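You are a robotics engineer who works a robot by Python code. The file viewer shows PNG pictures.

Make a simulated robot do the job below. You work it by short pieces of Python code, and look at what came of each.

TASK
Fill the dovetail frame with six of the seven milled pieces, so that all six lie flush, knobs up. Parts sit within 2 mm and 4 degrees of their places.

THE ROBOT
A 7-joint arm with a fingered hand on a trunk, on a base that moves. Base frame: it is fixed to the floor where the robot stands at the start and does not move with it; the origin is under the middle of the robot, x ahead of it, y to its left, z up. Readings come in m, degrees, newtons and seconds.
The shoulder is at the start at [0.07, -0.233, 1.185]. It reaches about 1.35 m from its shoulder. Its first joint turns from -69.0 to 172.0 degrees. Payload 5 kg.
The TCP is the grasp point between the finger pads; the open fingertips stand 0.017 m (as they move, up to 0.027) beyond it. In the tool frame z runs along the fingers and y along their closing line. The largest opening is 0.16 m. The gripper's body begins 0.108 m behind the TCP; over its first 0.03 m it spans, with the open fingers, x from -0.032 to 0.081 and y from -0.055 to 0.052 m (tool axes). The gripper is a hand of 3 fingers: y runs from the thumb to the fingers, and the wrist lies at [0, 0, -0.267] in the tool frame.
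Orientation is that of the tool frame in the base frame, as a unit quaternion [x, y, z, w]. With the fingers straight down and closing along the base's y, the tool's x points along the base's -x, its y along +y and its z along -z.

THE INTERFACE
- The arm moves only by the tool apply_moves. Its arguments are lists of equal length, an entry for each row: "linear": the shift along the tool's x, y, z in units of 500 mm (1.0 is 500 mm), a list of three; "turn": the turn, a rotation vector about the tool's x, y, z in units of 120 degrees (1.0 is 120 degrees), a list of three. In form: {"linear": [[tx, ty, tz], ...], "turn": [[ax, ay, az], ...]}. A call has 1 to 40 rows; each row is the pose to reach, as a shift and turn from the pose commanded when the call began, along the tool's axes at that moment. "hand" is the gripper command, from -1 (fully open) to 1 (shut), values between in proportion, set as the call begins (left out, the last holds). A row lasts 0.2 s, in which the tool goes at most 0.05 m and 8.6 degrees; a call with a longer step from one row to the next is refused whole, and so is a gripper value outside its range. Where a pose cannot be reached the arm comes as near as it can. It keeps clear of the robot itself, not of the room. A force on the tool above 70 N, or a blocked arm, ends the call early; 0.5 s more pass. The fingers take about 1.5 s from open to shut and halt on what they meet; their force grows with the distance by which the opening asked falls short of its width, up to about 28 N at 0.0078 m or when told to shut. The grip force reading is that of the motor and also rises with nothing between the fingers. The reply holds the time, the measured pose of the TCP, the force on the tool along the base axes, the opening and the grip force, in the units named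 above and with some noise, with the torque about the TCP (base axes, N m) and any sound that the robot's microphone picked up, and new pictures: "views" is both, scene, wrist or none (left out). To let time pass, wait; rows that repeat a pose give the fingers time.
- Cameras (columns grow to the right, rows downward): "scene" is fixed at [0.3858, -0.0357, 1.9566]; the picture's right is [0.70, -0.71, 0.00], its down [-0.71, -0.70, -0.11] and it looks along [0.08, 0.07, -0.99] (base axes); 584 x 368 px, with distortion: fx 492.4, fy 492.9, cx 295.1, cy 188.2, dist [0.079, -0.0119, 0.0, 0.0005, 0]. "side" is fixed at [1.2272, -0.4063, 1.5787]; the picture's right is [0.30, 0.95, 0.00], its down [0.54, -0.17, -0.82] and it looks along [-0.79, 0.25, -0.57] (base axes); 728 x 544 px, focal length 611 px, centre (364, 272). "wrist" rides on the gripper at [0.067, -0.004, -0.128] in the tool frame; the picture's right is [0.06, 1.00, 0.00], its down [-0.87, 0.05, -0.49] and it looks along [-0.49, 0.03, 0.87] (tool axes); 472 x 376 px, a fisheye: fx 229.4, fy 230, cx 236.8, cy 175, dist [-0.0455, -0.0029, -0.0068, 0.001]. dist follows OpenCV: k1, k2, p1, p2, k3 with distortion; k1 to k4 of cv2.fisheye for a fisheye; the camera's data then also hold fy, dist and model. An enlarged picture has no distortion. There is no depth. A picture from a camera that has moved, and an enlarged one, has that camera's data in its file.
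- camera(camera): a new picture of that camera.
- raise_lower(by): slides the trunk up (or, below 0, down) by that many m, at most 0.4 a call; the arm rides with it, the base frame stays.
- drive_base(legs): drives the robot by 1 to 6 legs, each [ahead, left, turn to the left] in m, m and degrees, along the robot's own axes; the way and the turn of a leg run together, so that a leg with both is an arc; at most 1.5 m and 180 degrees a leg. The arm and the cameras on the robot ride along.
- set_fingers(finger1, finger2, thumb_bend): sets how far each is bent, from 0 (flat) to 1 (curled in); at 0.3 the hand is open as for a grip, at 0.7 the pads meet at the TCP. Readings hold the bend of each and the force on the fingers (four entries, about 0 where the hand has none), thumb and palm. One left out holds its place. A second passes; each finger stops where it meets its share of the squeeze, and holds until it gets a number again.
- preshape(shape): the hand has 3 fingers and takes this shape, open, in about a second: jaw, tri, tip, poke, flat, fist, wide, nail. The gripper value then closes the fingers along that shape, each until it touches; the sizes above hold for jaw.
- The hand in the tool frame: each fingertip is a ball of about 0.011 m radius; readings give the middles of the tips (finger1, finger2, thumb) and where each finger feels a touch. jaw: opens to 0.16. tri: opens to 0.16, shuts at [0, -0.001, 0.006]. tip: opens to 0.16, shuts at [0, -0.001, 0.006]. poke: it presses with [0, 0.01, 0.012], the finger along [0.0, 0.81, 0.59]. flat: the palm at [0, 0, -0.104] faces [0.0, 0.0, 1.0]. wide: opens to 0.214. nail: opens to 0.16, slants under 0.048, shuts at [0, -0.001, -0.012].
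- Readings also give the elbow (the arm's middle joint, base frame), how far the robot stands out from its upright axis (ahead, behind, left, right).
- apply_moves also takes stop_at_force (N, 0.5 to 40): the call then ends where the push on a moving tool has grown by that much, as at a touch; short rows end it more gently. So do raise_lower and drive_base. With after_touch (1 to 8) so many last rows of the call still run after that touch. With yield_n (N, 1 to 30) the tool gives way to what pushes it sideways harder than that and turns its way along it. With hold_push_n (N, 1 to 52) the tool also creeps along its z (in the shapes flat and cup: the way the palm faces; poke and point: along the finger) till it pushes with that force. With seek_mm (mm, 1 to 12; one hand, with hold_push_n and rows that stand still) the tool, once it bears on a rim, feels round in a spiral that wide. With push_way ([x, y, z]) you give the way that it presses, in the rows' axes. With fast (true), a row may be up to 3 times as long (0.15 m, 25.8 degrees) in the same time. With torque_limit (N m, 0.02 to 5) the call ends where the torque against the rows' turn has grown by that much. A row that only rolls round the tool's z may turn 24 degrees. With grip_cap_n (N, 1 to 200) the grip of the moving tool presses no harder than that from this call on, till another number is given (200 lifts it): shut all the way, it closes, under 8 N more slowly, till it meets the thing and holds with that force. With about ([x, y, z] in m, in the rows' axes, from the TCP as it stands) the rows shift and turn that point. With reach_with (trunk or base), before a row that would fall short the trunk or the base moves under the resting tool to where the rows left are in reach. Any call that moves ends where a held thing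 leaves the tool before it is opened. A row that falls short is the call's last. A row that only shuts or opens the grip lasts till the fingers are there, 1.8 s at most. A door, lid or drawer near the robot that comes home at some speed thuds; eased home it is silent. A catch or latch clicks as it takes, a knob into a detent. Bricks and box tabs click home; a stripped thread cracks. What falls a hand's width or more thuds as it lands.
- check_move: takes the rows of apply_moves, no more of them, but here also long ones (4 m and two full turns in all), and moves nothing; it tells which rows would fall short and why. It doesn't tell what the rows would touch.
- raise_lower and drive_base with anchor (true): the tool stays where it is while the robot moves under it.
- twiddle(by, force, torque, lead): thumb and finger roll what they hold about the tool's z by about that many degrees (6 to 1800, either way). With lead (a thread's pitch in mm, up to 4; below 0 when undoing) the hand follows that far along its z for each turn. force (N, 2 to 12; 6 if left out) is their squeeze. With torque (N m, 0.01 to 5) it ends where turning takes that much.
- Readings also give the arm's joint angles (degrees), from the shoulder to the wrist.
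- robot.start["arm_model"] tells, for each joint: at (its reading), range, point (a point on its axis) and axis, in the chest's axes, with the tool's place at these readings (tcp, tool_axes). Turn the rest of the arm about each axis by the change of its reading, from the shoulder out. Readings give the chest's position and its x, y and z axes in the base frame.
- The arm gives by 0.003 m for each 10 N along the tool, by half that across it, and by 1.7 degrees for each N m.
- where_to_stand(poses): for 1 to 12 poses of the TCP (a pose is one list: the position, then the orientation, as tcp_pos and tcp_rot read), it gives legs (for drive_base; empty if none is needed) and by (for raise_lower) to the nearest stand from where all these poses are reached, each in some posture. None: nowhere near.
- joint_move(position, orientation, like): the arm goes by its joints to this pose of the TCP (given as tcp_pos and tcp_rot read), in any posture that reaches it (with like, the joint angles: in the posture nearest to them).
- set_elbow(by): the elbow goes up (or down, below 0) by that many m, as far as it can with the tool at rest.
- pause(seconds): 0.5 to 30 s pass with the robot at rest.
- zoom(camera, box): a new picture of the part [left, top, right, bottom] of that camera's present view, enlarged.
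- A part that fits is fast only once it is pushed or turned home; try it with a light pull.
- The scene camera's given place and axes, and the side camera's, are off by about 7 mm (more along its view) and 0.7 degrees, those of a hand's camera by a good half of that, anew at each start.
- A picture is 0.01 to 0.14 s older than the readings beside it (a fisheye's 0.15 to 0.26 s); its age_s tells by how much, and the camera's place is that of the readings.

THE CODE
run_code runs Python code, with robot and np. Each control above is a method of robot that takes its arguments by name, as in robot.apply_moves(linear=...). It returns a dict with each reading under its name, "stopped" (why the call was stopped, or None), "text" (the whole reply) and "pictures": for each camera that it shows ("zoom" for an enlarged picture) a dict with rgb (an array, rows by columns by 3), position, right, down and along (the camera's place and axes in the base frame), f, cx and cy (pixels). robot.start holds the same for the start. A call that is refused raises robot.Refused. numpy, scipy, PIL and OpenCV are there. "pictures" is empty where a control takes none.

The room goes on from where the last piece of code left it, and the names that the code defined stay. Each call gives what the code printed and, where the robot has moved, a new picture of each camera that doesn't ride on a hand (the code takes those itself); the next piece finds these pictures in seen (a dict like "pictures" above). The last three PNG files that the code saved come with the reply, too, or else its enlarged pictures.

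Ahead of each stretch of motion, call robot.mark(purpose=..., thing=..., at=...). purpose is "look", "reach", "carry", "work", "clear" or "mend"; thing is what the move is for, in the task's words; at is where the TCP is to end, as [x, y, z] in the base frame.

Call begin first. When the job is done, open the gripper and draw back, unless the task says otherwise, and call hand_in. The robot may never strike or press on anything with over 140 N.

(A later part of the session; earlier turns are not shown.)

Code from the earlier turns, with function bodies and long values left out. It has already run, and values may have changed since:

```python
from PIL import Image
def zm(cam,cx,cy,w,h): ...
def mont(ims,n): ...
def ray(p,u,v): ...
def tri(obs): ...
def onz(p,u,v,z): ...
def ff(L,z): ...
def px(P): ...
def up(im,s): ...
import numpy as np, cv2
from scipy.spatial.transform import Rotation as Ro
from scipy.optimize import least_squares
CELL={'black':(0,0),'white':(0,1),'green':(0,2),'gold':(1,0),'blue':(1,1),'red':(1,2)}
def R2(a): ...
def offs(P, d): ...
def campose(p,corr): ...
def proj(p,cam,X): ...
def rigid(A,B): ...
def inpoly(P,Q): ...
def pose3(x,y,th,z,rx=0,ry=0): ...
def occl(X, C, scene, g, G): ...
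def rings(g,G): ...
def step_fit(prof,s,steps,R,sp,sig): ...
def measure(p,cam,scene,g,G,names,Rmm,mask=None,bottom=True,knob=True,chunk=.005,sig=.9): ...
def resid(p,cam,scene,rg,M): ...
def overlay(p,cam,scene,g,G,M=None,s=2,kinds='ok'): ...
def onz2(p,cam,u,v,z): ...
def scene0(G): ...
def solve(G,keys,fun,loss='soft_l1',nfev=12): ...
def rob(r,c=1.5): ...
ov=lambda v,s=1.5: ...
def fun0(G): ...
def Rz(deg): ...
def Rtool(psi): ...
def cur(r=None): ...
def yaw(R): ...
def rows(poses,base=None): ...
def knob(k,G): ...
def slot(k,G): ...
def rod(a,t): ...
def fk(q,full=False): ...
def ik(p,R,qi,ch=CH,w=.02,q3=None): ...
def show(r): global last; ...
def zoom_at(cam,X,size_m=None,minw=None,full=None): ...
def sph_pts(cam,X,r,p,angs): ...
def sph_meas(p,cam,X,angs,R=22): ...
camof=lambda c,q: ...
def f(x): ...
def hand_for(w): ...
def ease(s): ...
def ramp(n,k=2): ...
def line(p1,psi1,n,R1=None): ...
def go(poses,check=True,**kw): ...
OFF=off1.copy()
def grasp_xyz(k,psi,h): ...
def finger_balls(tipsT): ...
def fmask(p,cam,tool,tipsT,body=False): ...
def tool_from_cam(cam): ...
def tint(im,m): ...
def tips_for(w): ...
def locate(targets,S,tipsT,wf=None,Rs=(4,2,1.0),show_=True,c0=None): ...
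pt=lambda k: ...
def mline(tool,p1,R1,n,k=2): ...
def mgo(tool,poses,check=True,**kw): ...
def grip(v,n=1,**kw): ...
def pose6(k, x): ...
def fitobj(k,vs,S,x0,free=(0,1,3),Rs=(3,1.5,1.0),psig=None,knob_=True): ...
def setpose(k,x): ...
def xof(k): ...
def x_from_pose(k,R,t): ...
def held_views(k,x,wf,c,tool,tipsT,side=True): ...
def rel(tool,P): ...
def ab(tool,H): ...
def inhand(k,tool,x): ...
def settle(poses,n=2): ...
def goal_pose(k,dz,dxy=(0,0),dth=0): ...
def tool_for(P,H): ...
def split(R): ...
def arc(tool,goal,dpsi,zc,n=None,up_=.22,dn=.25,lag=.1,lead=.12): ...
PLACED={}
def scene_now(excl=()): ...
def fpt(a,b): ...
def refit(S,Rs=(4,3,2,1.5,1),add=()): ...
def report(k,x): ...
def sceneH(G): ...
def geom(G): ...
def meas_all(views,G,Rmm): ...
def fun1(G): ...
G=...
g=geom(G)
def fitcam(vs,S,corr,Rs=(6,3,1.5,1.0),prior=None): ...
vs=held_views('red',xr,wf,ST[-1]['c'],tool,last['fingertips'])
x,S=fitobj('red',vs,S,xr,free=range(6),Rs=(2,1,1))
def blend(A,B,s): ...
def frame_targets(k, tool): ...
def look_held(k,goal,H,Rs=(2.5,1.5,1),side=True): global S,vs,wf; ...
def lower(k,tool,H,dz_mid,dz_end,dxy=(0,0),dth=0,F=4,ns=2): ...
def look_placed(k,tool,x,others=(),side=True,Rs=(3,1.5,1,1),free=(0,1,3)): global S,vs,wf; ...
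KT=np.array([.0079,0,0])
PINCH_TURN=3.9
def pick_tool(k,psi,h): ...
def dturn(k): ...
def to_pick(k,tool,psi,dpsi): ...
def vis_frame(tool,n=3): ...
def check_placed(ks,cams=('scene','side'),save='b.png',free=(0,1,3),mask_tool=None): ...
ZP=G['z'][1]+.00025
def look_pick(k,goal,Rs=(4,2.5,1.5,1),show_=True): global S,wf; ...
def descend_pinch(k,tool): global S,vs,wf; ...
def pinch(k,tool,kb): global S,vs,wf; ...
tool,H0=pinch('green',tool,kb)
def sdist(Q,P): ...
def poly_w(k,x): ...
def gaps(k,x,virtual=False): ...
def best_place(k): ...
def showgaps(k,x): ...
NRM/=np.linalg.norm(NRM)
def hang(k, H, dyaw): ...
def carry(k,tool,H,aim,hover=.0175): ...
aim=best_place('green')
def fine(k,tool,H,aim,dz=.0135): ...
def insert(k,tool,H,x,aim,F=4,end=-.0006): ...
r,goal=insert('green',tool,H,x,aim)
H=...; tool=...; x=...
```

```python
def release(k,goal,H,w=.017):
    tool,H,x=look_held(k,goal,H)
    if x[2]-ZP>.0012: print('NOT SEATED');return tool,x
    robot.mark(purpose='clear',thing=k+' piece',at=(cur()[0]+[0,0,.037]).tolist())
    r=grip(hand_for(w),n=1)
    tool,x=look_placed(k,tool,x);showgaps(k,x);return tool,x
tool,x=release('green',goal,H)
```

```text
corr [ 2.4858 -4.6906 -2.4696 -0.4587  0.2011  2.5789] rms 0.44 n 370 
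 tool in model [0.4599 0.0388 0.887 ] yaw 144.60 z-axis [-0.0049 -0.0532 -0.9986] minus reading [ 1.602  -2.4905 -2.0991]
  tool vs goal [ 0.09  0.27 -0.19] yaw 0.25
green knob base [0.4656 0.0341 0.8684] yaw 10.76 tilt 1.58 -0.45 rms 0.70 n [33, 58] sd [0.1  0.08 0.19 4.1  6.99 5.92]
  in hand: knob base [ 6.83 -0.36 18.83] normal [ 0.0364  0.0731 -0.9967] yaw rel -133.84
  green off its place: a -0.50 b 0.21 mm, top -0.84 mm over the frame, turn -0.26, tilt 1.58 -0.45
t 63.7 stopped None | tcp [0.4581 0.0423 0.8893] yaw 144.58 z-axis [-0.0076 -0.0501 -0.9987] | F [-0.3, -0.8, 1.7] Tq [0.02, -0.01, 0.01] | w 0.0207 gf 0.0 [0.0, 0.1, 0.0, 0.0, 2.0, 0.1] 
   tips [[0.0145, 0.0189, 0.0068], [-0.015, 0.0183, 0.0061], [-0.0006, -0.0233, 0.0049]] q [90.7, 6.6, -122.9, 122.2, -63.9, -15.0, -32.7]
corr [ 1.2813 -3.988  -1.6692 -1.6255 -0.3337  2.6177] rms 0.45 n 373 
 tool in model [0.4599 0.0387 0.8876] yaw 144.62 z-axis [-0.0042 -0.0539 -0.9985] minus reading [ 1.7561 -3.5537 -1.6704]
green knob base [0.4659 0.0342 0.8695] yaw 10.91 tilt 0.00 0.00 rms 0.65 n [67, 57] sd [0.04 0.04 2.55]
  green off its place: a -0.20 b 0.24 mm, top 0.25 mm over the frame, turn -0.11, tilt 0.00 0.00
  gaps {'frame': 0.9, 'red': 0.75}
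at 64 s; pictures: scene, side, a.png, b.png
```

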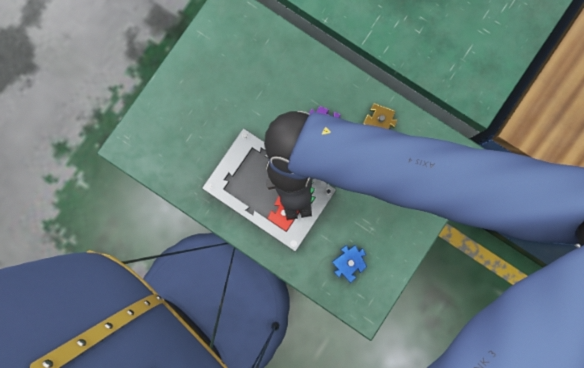

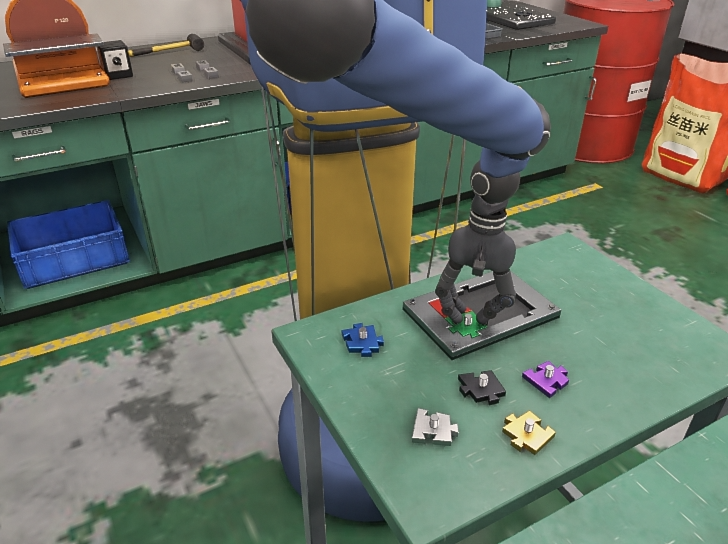

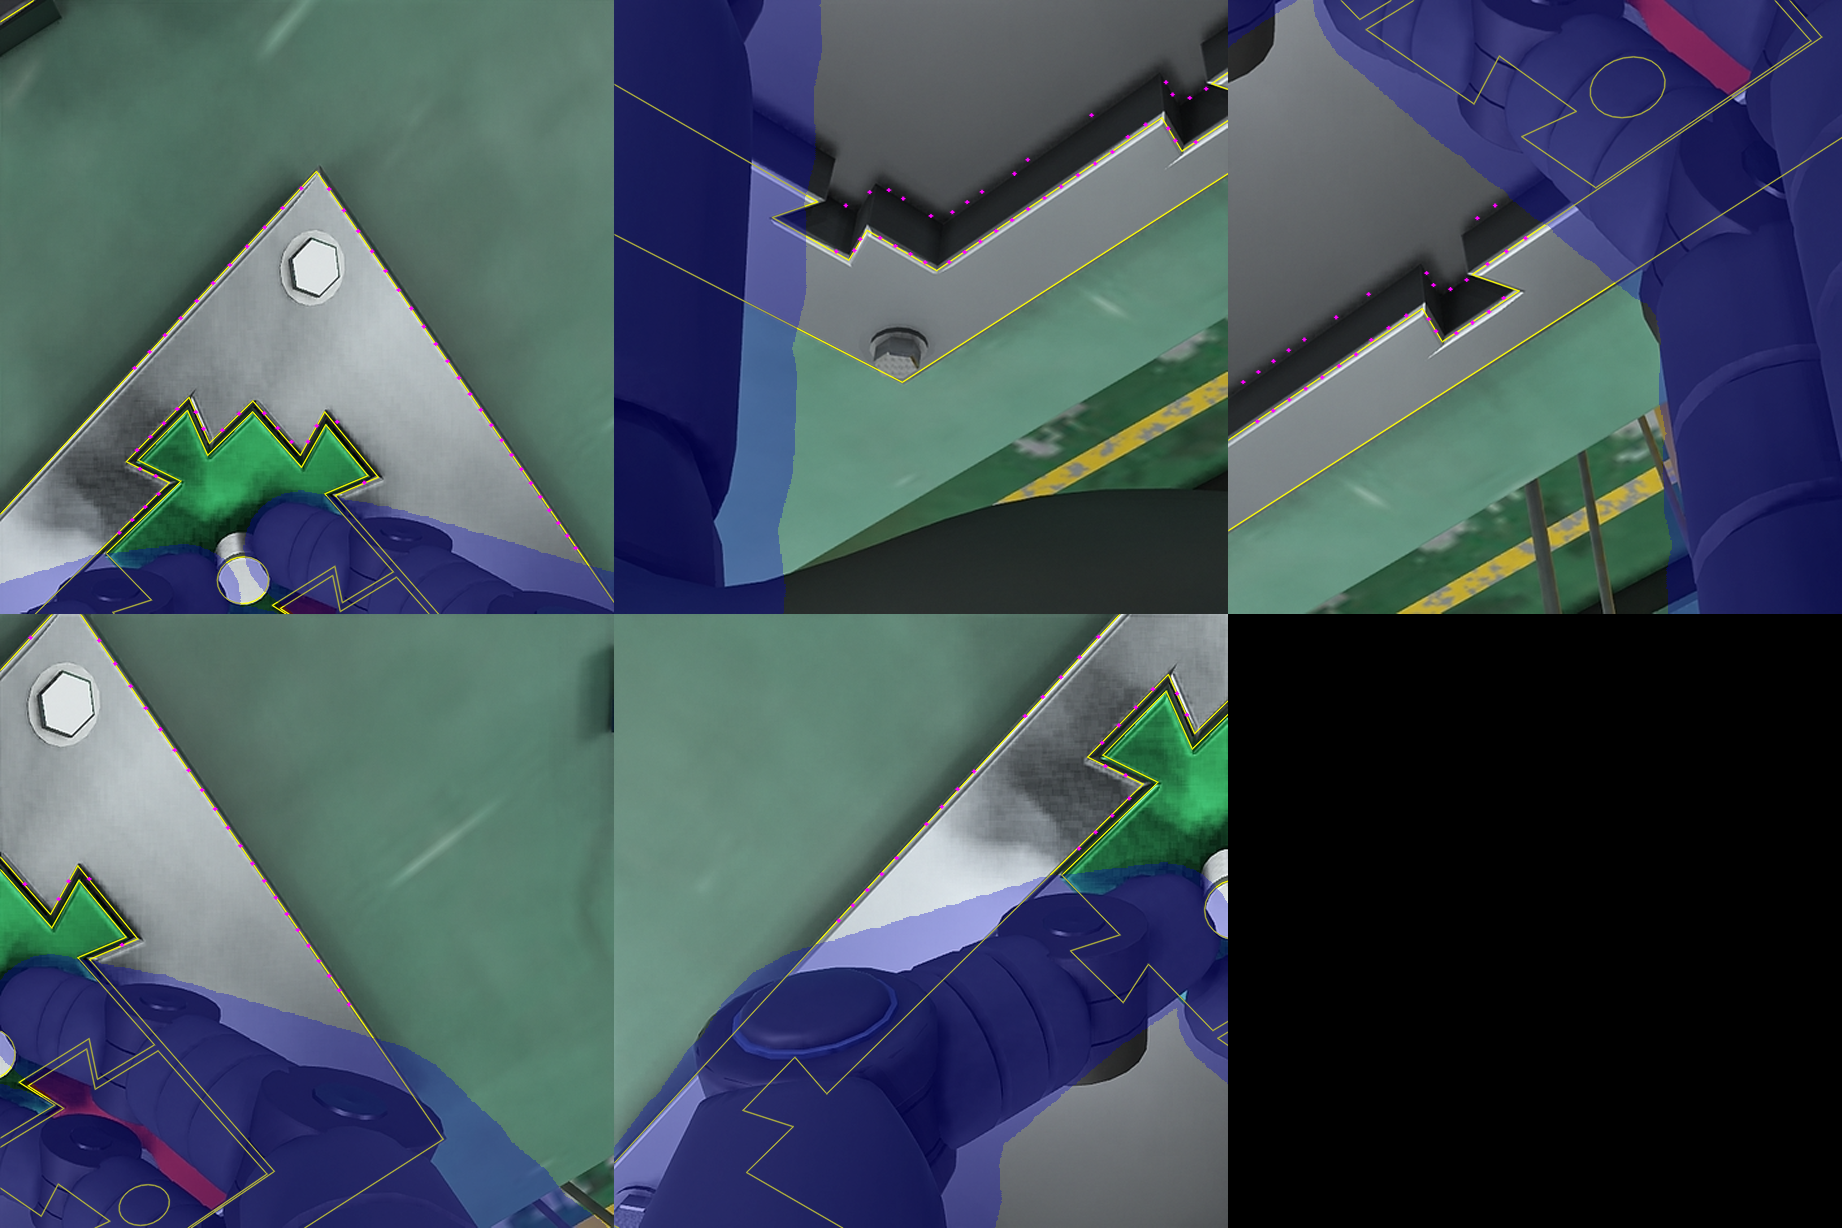

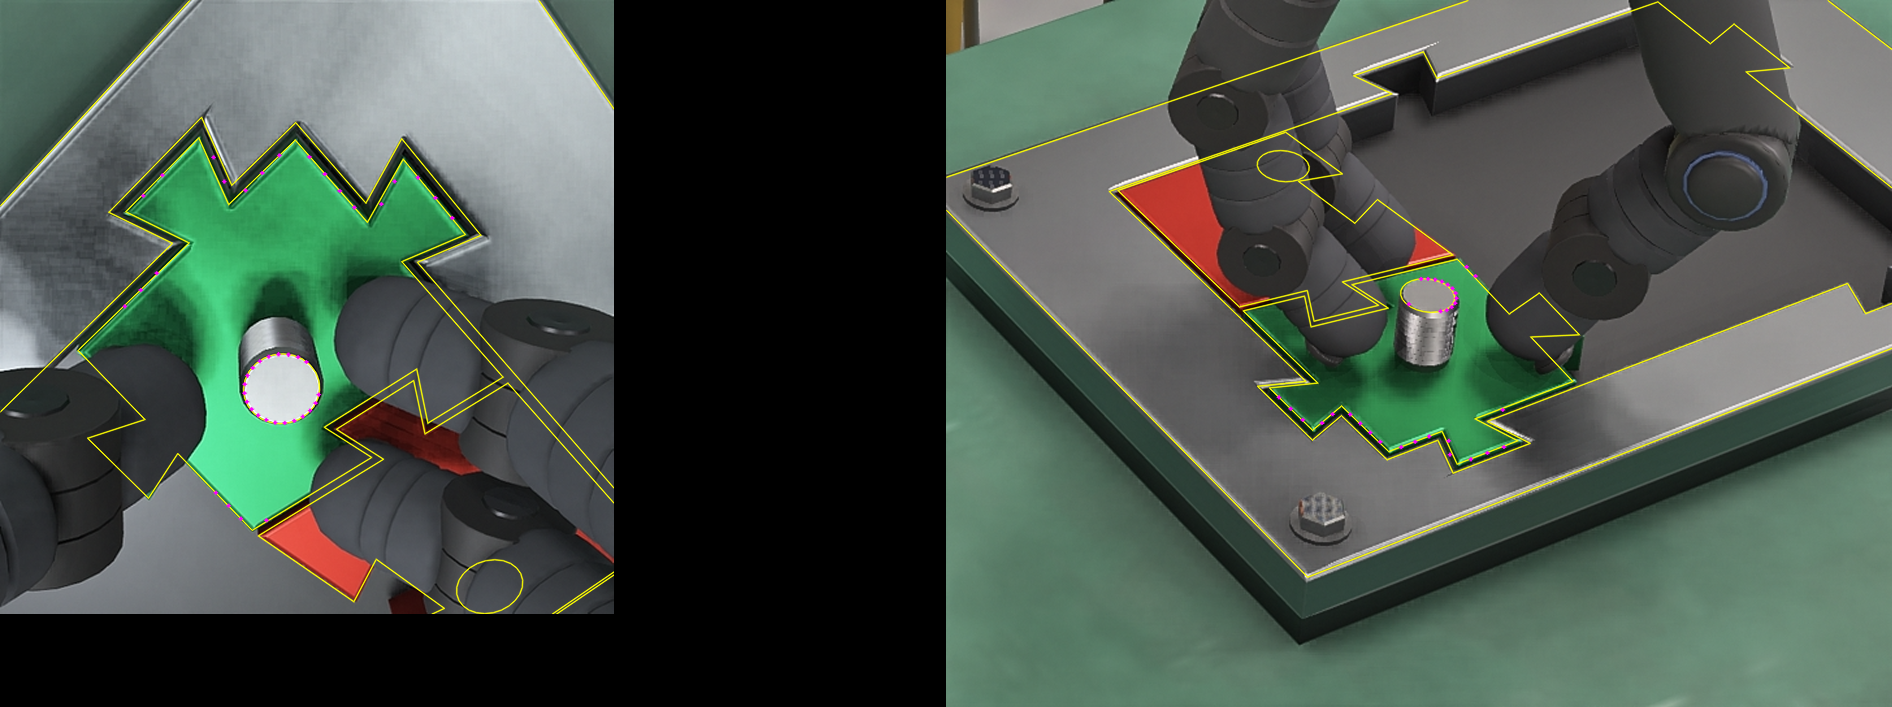

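```python
GH=.0189;PSP=157
def next_pick(k,tool):
    psi=PSP-dturn(k)+PINCH_TURN;print('psi',psi)
    goal=to_pick(k,tool,psi,psi-yaw(tool[1]))
    return look_pick(k,goal)
tool,kb=next_pick('blue',tool)
```

```text
psi 50.15844401865936
t 67.4 stopped None | tcp [ 0.4409 -0.146   0.9002] yaw 50.31 z-axis [-0.0007  0.0063 -1.    ] | F [-0.1, 0.8, -0.3] Tq [0.0, 0.0, 0.02] | w 0.0165 gf 0.0 [0.0, 0.0, 0.0, 0.0, 0.2, 0.1] 
   tips [[0.0145, 0.0189, 0.0068], [-0.0152, 0.0188, 0.0076], [0.0003, -0.0204, 0.0055]] q [89.5, 32.9, -125.0, 134.6, -63.5, -24.3, 45.6]
corr [-2.6541 -3.6565 -1.6834 -0.0742  0.5586  2.2095] rms 0.52 n 285 
 tool in model [ 0.4429 -0.1478  0.8994] yaw 50.26 z-axis [-0.0069  0.0041 -1.    ] minus reading [ 1.9654 -1.8195 -0.812 ]
  knob in tool [10.27 -0.35 37.91]
at 67 s; pictures: scene, side, a.png
```

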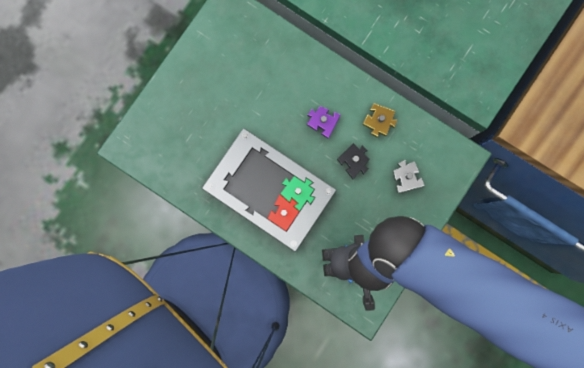

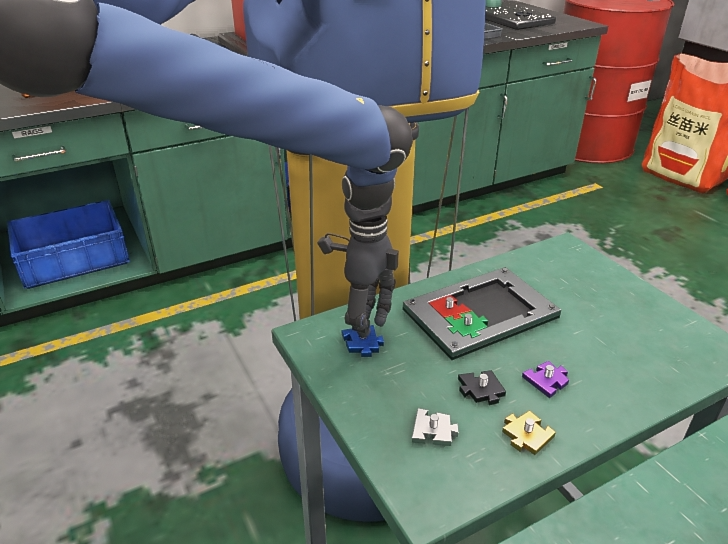

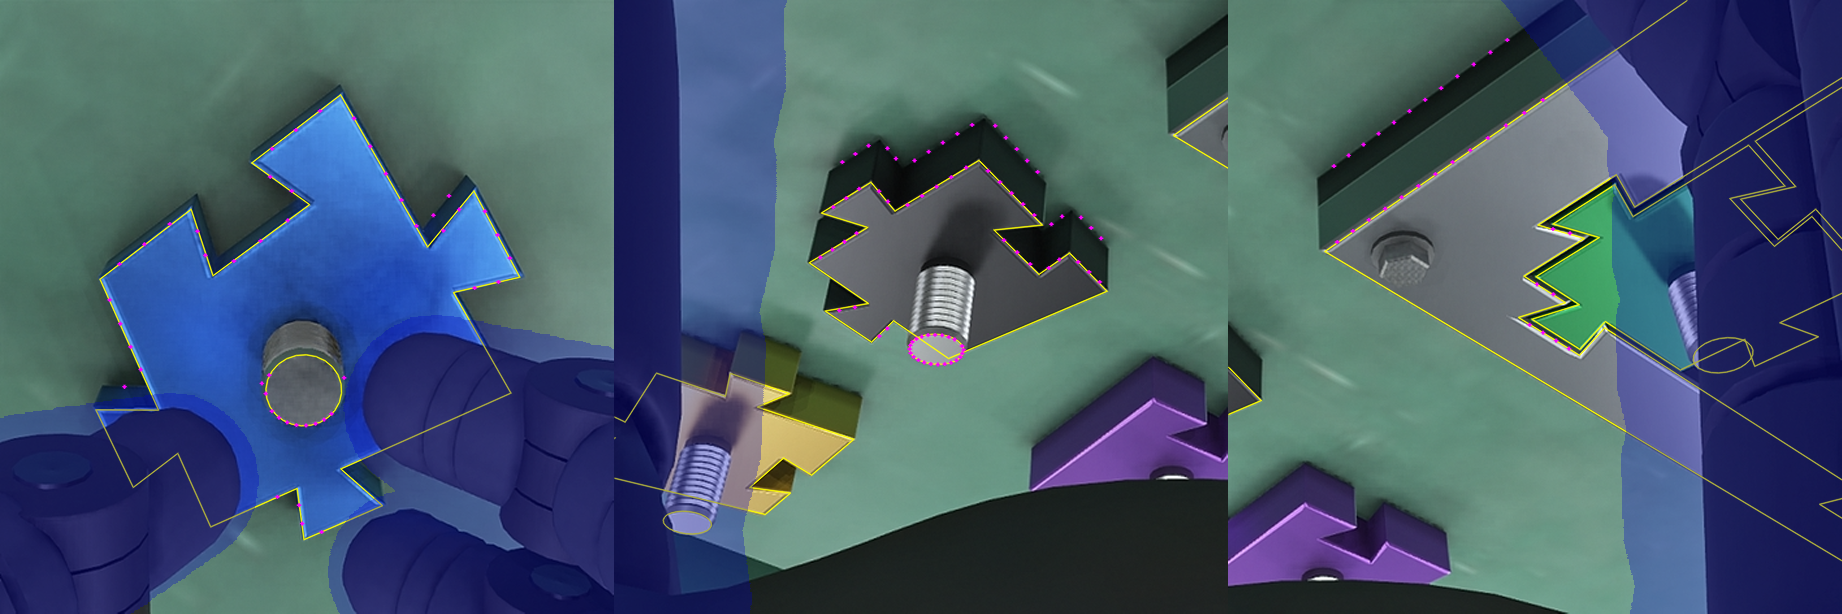

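```python
check_placed(['red','green'],save='c.png');showgaps('green',PLACED['green'])
def descend_pinch(k,tool):
    goal=(np.r_[knob(k,G),G['z'][0]+GH-.0005]-tool[1]@KT,tool[1])
    P=[(np.r_[(tool[0]+(goal[0]-tool[0])*min(1,3*s))[:2],tool[0][2]+(goal[0][2]-tool[0][2])*s],tool[1]) for s in ramp(5,1)]
    r=mgo(tool,settle(P,2),stop_at_force=3)
    tool,kb=look_pick(k,goal,Rs=(2,1.5,1),show_=False)
    if abs(kb[0]-KT[0])>.0015 or abs(kb[1])>.0015 or kb[2]>.022: print('OFF');return tool,None
    return pinch(k,tool,kb)
tool,H0=descend_pinch('blue',tool)
```

```text
red knob base [0.4104 0.0229 0.8695] yaw 11.18 tilt 0.00 0.00 rms 0.54 n [144, 107] sd [0.05 0.04 2.05]
  red off its place: a -0.67 b 0.43 mm, top 0.25 mm over the frame, turn 0.16, tilt 0.00 0.00
green knob base [0.4659 0.0347 0.8695] yaw 10.80 tilt 0.00 0.00 rms 0.48 n [130, 124] sd [0.04 0.03 1.68]
  green off its place: a -0.08 b 0.71 mm, top 0.25 mm over the frame, turn -0.22, tilt 0.00 0.00
  gaps {'frame': 0.64, 'red': 0.41}
t 69.0 stopped None | tcp [ 0.4397 -0.1485  0.8822] yaw 50.41 z-axis [-0.0026  0.0054 -1.    ] | F [-0.7, -0.2, 0.0] Tq [-0.01, -0.02, -0.01] | w 0.0165 gf 0.1 [0.0, 0.0, 0.1, 0.1, 0.0, 0.0] 
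   tips [[0.0145, 0.0189, 0.0068], [-0.0152, 0.0188, 0.0076], [0.0003, -0.0204, 0.0055]] q [87.6, 33.1, -125.5, 133.2, -62.6, -25.9, 43.9]
corr [-2.1269 -3.7662 -1.735  -2.278  -0.5483  1.6447] rms 0.45 n 165 
 tool in model [ 0.4412 -0.1492  0.8799] yaw 50.53 z-axis [-0.0065  0.0047 -1.    ] minus reading [ 1.4756 -0.7425 -2.262 ]
  knob in tool [ 8.14 -0.55 18.45]
t 70.4 stopped None | tcp [ 0.4398 -0.1484  0.8822] yaw 50.41 z-axis [-0.0026  0.0054 -1.    ] | F [0.1, 1.1, 0.1] Tq [0.01, 0.06, -0.04] | w 0.0025 gf 12.7 [8.8, 0.1, 0.0, 0.0, 8.9, 0.1] 
   tips [[0.015, 0.0145, 0.007], [-0.015, 0.0034, 0.0032], [-0.0004, -0.0134, 0.0039]] q [87.6, 33.1, -125.5, 133.2, -62.6, -25.9, 43.8]
  touch [[0.0116, 0.0068, 0.0071], None, [0.0042, -0.0045, 0.0047]] [-0.21, 0.08, 0.21]
blue knob base [ 0.4354 -0.1551  0.8617] yaw -93.68 tilt 0.38 -0.01 rms 0.45 n [65, 82] sd [0.06 0.05 0.12 2.14 4.15 4.1 ]
  in hand: knob base [ 8.21  0.63 18.27] normal [ 0.0058  0.004  -1.    ] yaw rel -144.21
  turned in the pinch by 6.04
at 70 s; pictures: scene, side, c.png, b.png
```

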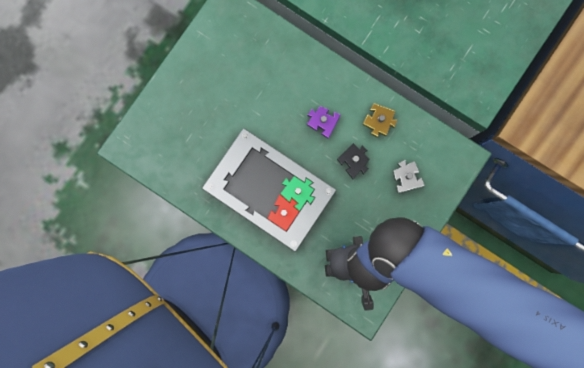

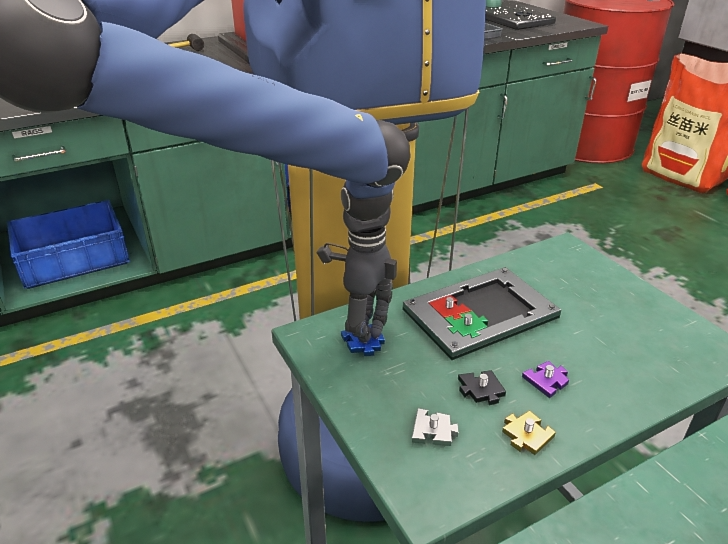

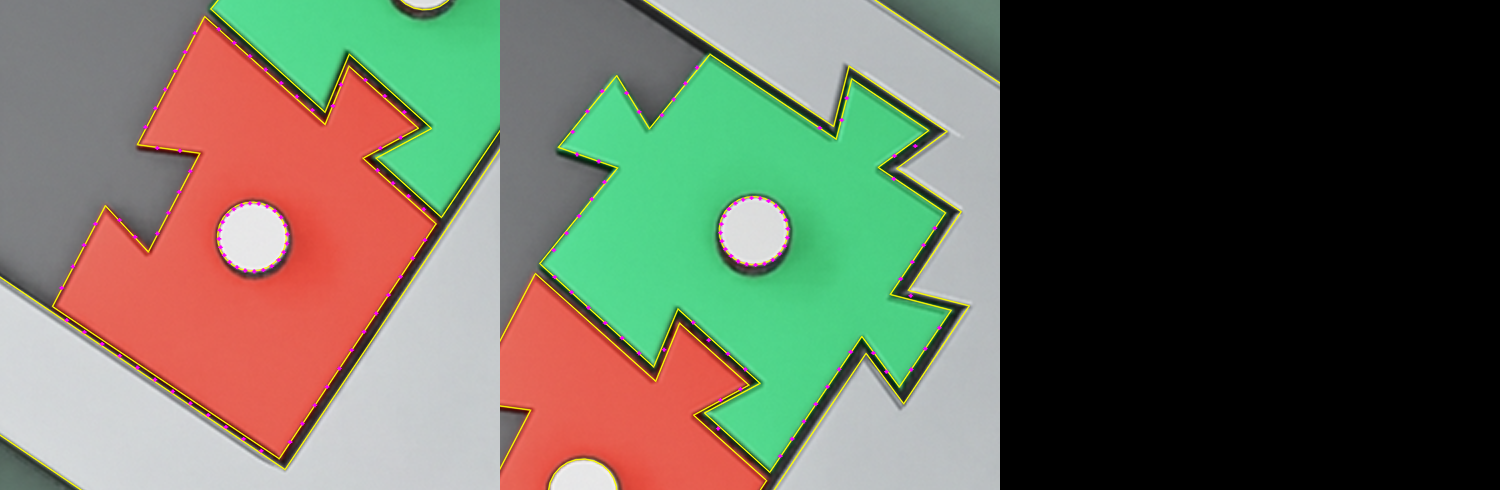

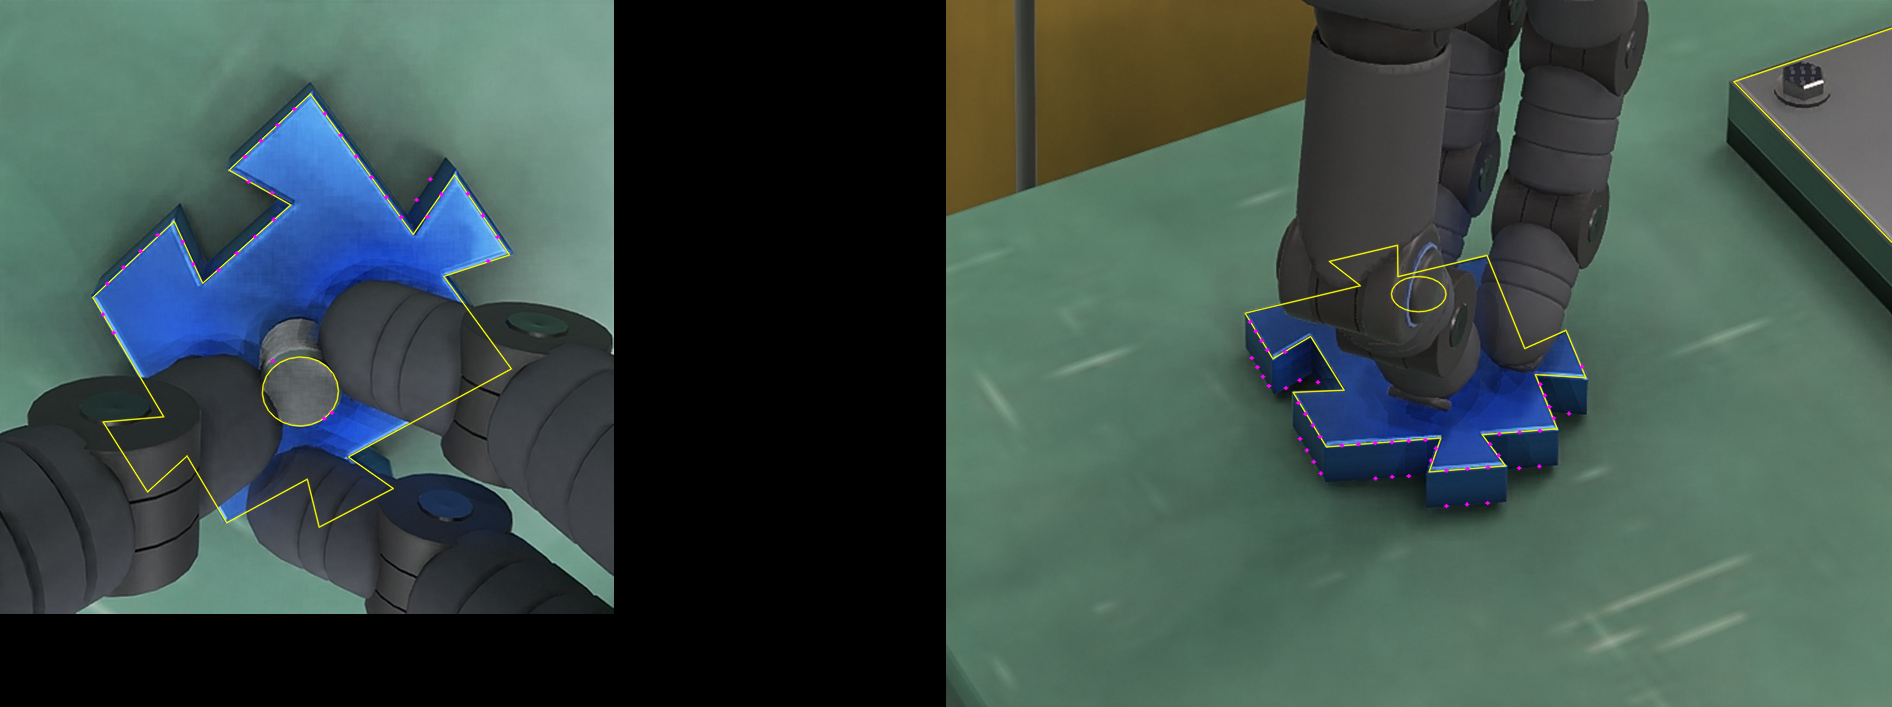

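```python
def best_place(k):
    U=[o for o in CELL if o not in PLACED];F=offs(g['frame'],.0003)@R2(G['pframe'][2]).T+G['pframe'][:2]
    nb=[(a,b) for i,a in enumerate(CELL) for b in list(CELL)[i+1:] if abs(CELL[a][0]-CELL[b][0])+abs(CELL[a][1]-CELL[b][1])==1 and (a in U or b in U)]
    def allg(y):
        X=dict(PLACED);X.update({o:np.r_[slot(o,G)+y[3*i:3*i+2]*1e-3,0,G['pframe'][2]+np.radians(y[3*i+2])] for i,o in enumerate(U)})
        P={o:poly_w(o,X[o]) for o in CELL};out={}
        for o in U: out[o,'frame']=np.r_[-sdist(P[o],F),sdist(F,P[o])]
        for a,b in nb: out[a,b]=np.r_[sdist(P[a],P[b]),sdist(P[b],P[a])]
        return out
    y=least_squares(lambda y:np.concatenate([np.exp(-v*1e3/.35) for v in allg(y).values()])*10,np.full(3*len(U),.01),diff_step=1e-3,x_scale=.3).x
    for i,o in enumerate(U): print('  ',o,(R2(G['pframe'][2]).T@y[3*i:3*i+2]).round(2),round(y[3*i+2],2))
    print('  ',{'-'.join(o):round(float(v.min()*1e3),2) for o,v in allg(y).items()})
    i=U.index(k);return y[3*i:3*i+2]*1e-3,np.radians(y[3*i+2])
PLACED['green'][:2]-=R2(G['pframe'][2])@[0,.0002];PLACED['red'][:2]-=R2(G['pframe'][2])@[0,.00015]   # mean of the wrist and overhead measures
NRM=np.array([.028,.047,-.998]);NRM/=np.linalg.norm(NRM)
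aim=best_place('blue');H=hang('blue',H0,1.0)
goal=carry('blue',tool,H,aim)
tool,H,x=look_held('blue',goal,H,Rs=(4,2.5,1.5,1));showgaps('blue',x)
```

```text
black [-0.02  0.4 ] -0.03
   white [0.   0.43] 0.08
   gold [-0.17  0.32] 0.01
   blue [-0.33  0.32] -0.18
   {'black-frame': 0.83, 'white-frame': 1.2, 'gold-frame': 0.91, 'blue-frame': 0.81, 'black-white': 0.88, 'black-gold': 0.81, 'white-green': 0.74, 'white-blue': 0.73, 'gold-blue': 0.88, 'blue-red': 0.65}
t 74.3 stopped None | tcp [0.3864 0.0827 0.9052] yaw 153.62 z-axis [ 0.0124 -0.0522 -0.9986] | F [0.4, -0.8, -0.4] Tq [0.0, 0.02, 0.0] | w 0.0026 gf 11.8 [9.5, 0.0, 0.1, 0.0, 10.0, 0.1] 
   tips [[0.015, 0.0145, 0.007], [-0.015, 0.0034, 0.0032], [-0.0004, -0.0134, 0.0039]] q [90.3, -1.8, -121.0, 126.7, -67.5, -16.7, -28.3]
corr [ 1.7688 -4.5833 -1.9441 -1.3752 -0.0717  3.379 ] rms 0.47 n 563 
 tool in model [0.3872 0.0797 0.9036] yaw 153.63 z-axis [ 0.0149 -0.0604 -0.9981] minus reading [ 0.848  -2.9932 -1.628 ]
  tool vs goal [ 0.43 -1.63 -1.14] yaw -0.42
blue knob base [0.3948 0.0751 0.8858] yaw 11.18 tilt 1.59 -0.85 rms 0.64 n [64, 96] sd [0.07 0.09 0.13 2.99 3.68 4.26]
  in hand: knob base [ 8.08 -0.13 18.11] normal [ 0.0392  0.079  -0.9961] yaw rel -142.45
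  blue off its place: a 0.15 b -1.47 mm, top 16.61 mm over the frame, turn 0.16, tilt 1.59 -0.85
  gaps {'frame': -0.29, 'green': 0.62, 'red': -0.88}
at 74 s; pictures: scene, side, a.png, b.png
```

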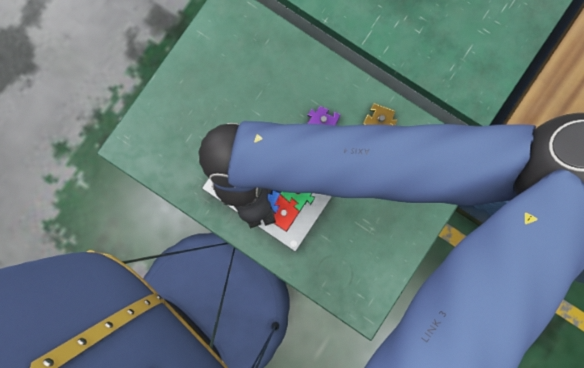

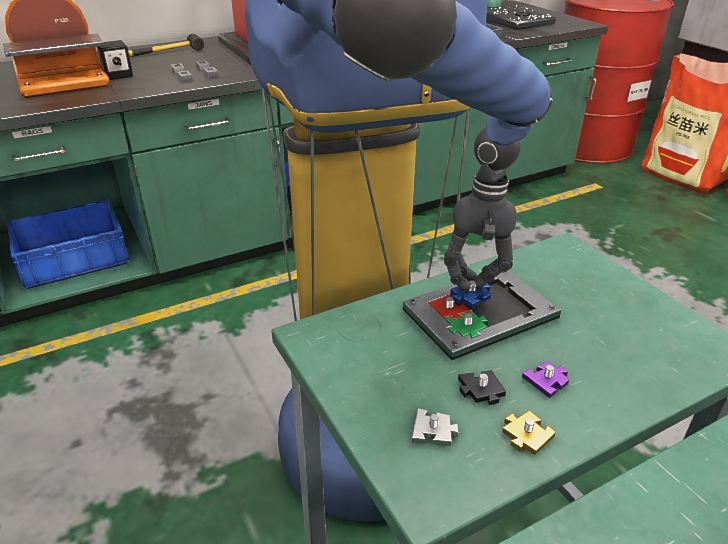

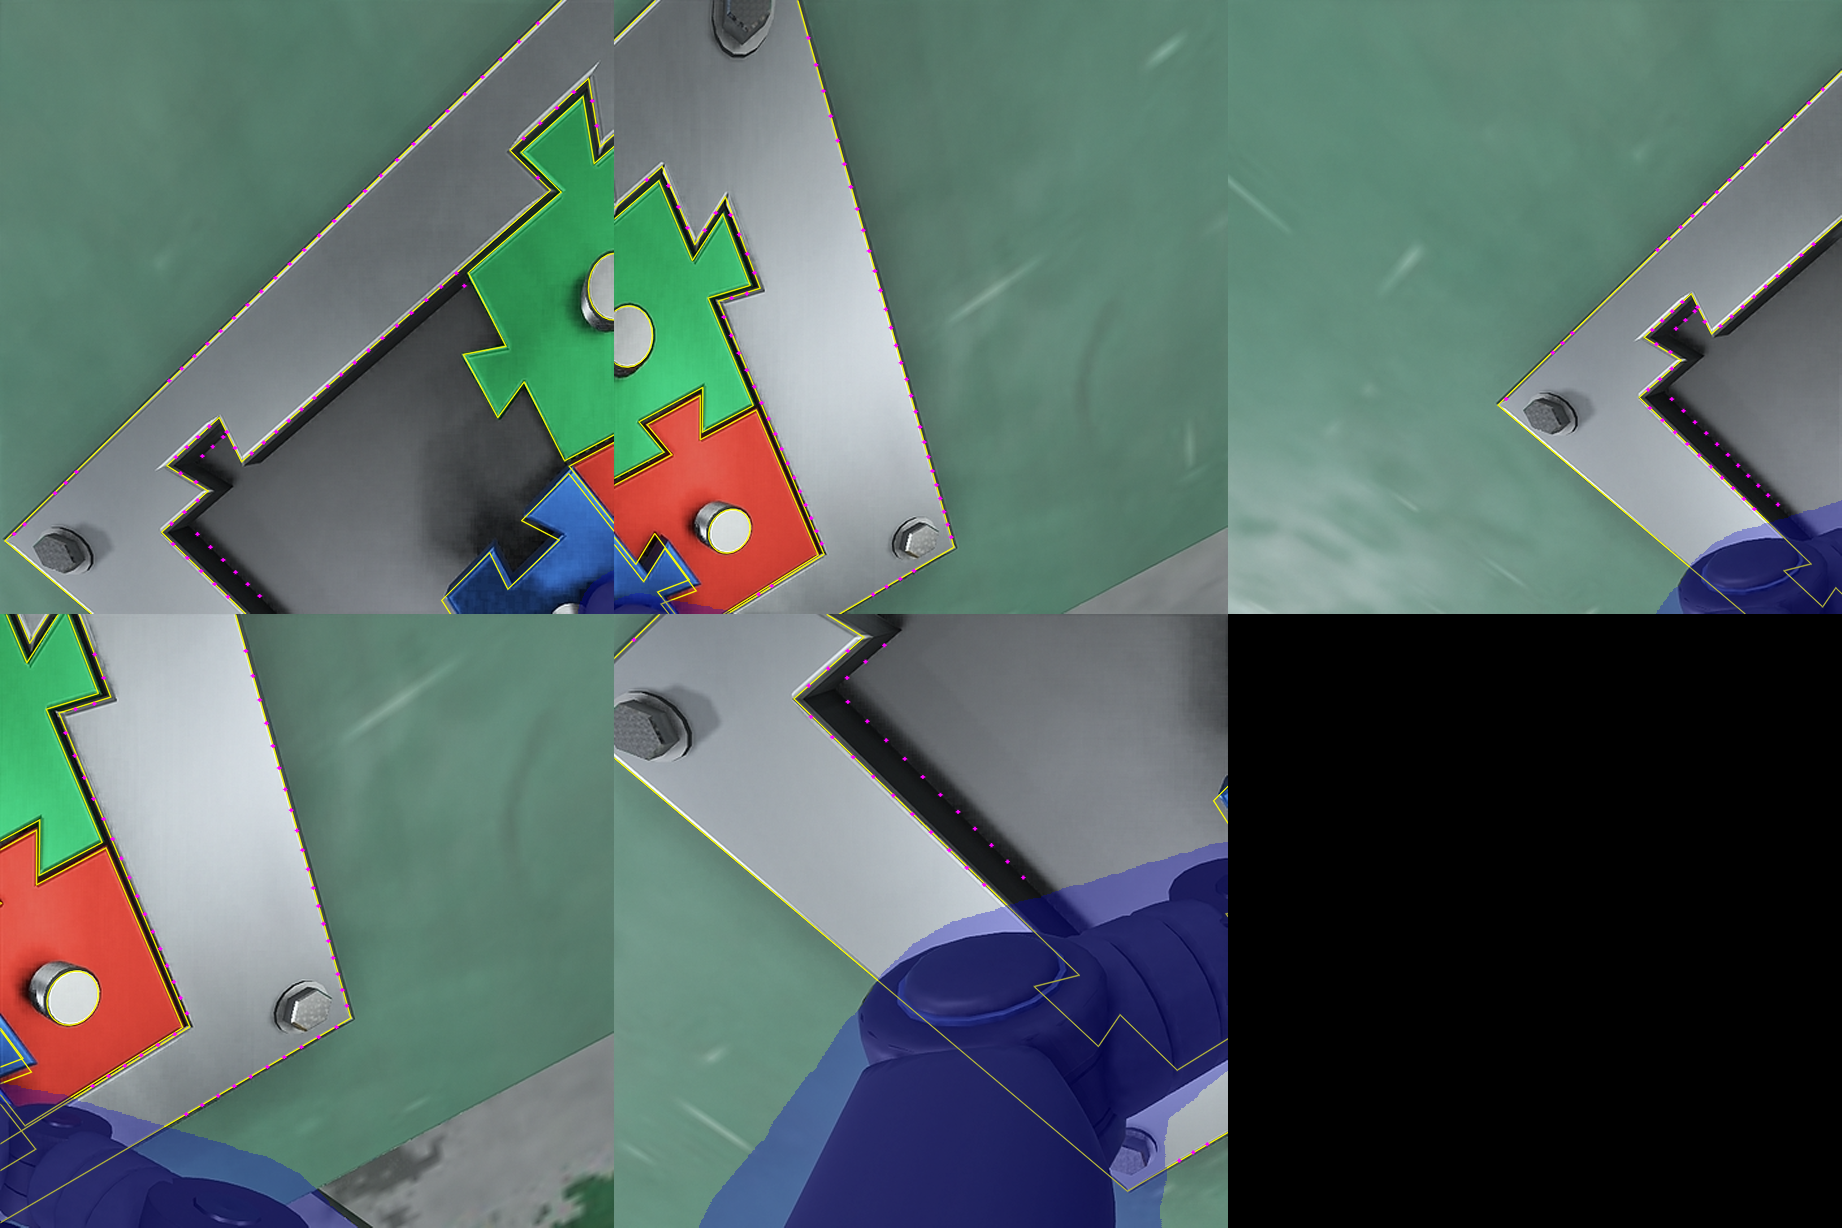

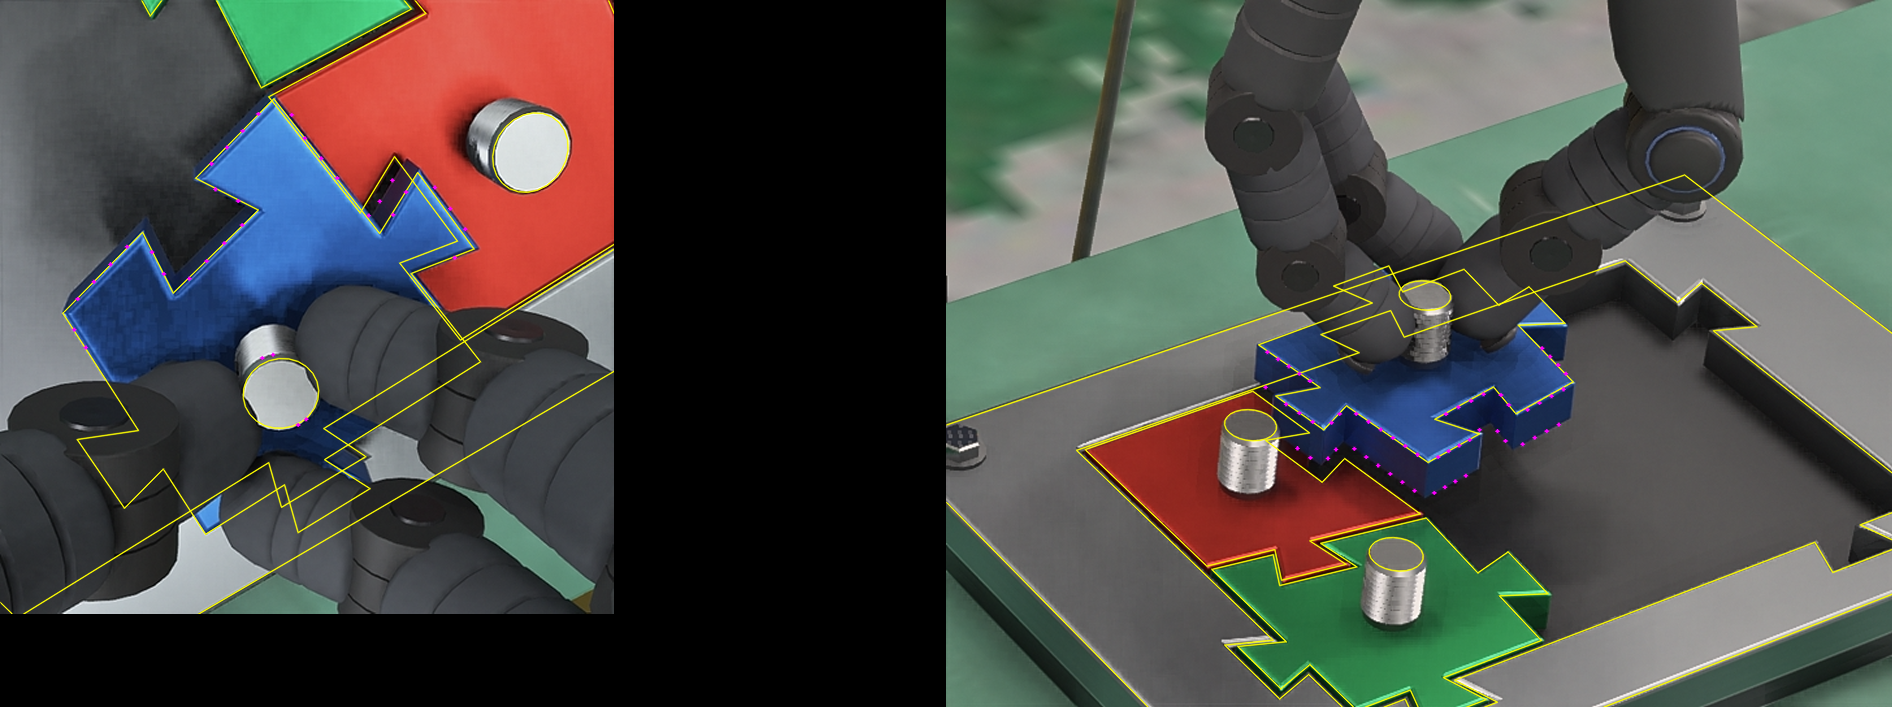

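```python
Hprev=H
tool,H,x=look_held('blue',tool,hang('blue',H0,1.5));showgaps('blue',x)
for i,v in enumerate(vs):
    x_,_=fitobj('blue',[v],S,x,free=range(6),Rs=(1.5,1,1),psig=[.002,.002,.001,.05,.03,.03]);report('blue',x_)
Image.fromarray(mont([overlay(vs[0]['p'],vs[0]['cam'],S,g,G,vs[0]['M'],2.4,kinds='k')[150:1050,100:1000],overlay(vs[1]['p'],vs[1]['cam'],S,g,G,vs[1]['M'],3.2,kinds='k')[600:1300,700:1600]],2)).save('a.png')
```

```text
corr [ 1.7714 -4.5954 -1.9436 -1.4086 -0.0739  3.3591] rms 0.47 n 563 
 tool in model [0.3873 0.0797 0.9036] yaw 153.64 z-axis [ 0.0149 -0.0604 -0.9981] minus reading [ 0.8527 -2.9977 -1.6318]
  tool vs goal [ 0. -0. -0.] yaw 0.00
blue knob base [0.3948 0.0751 0.8858] yaw 11.18 tilt 1.59 -0.85 rms 0.64 n [64, 96] sd [0.07 0.09 0.14 3.   3.69 4.25]
  in hand: knob base [ 8.08 -0.13 18.1 ] normal [ 0.0392  0.0789 -0.9961] yaw rel -142.45
  blue off its place: a 0.15 b -1.48 mm, top 16.61 mm over the frame, turn 0.16, tilt 1.59 -0.85
  gaps {'frame': -0.3, 'green': 0.61, 'red': -0.88}
blue knob base [0.3952 0.0746 0.8869] yaw 11.36 tilt 1.27 -1.47 rms 0.58 n [62] sd [ 0.08  0.08  0.4   3.51 12.83 16.58]
  blue off its place: a 0.41 b -2.06 mm, top 17.67 mm over the frame, turn 0.34, tilt 1.27 -1.47
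blue knob base [0.3956 0.0752 0.886 ] yaw 10.69 tilt 1.77 -1.42 rms 0.47 n [98] sd [0.93 0.57 0.79 5.36 3.61 5.71]
  blue off its place: a 0.89 b -1.58 mm, top 16.82 mm over the frame, turn -0.33, tilt 1.77 -1.42
at 74 s; pictures: b.png, a.png
```

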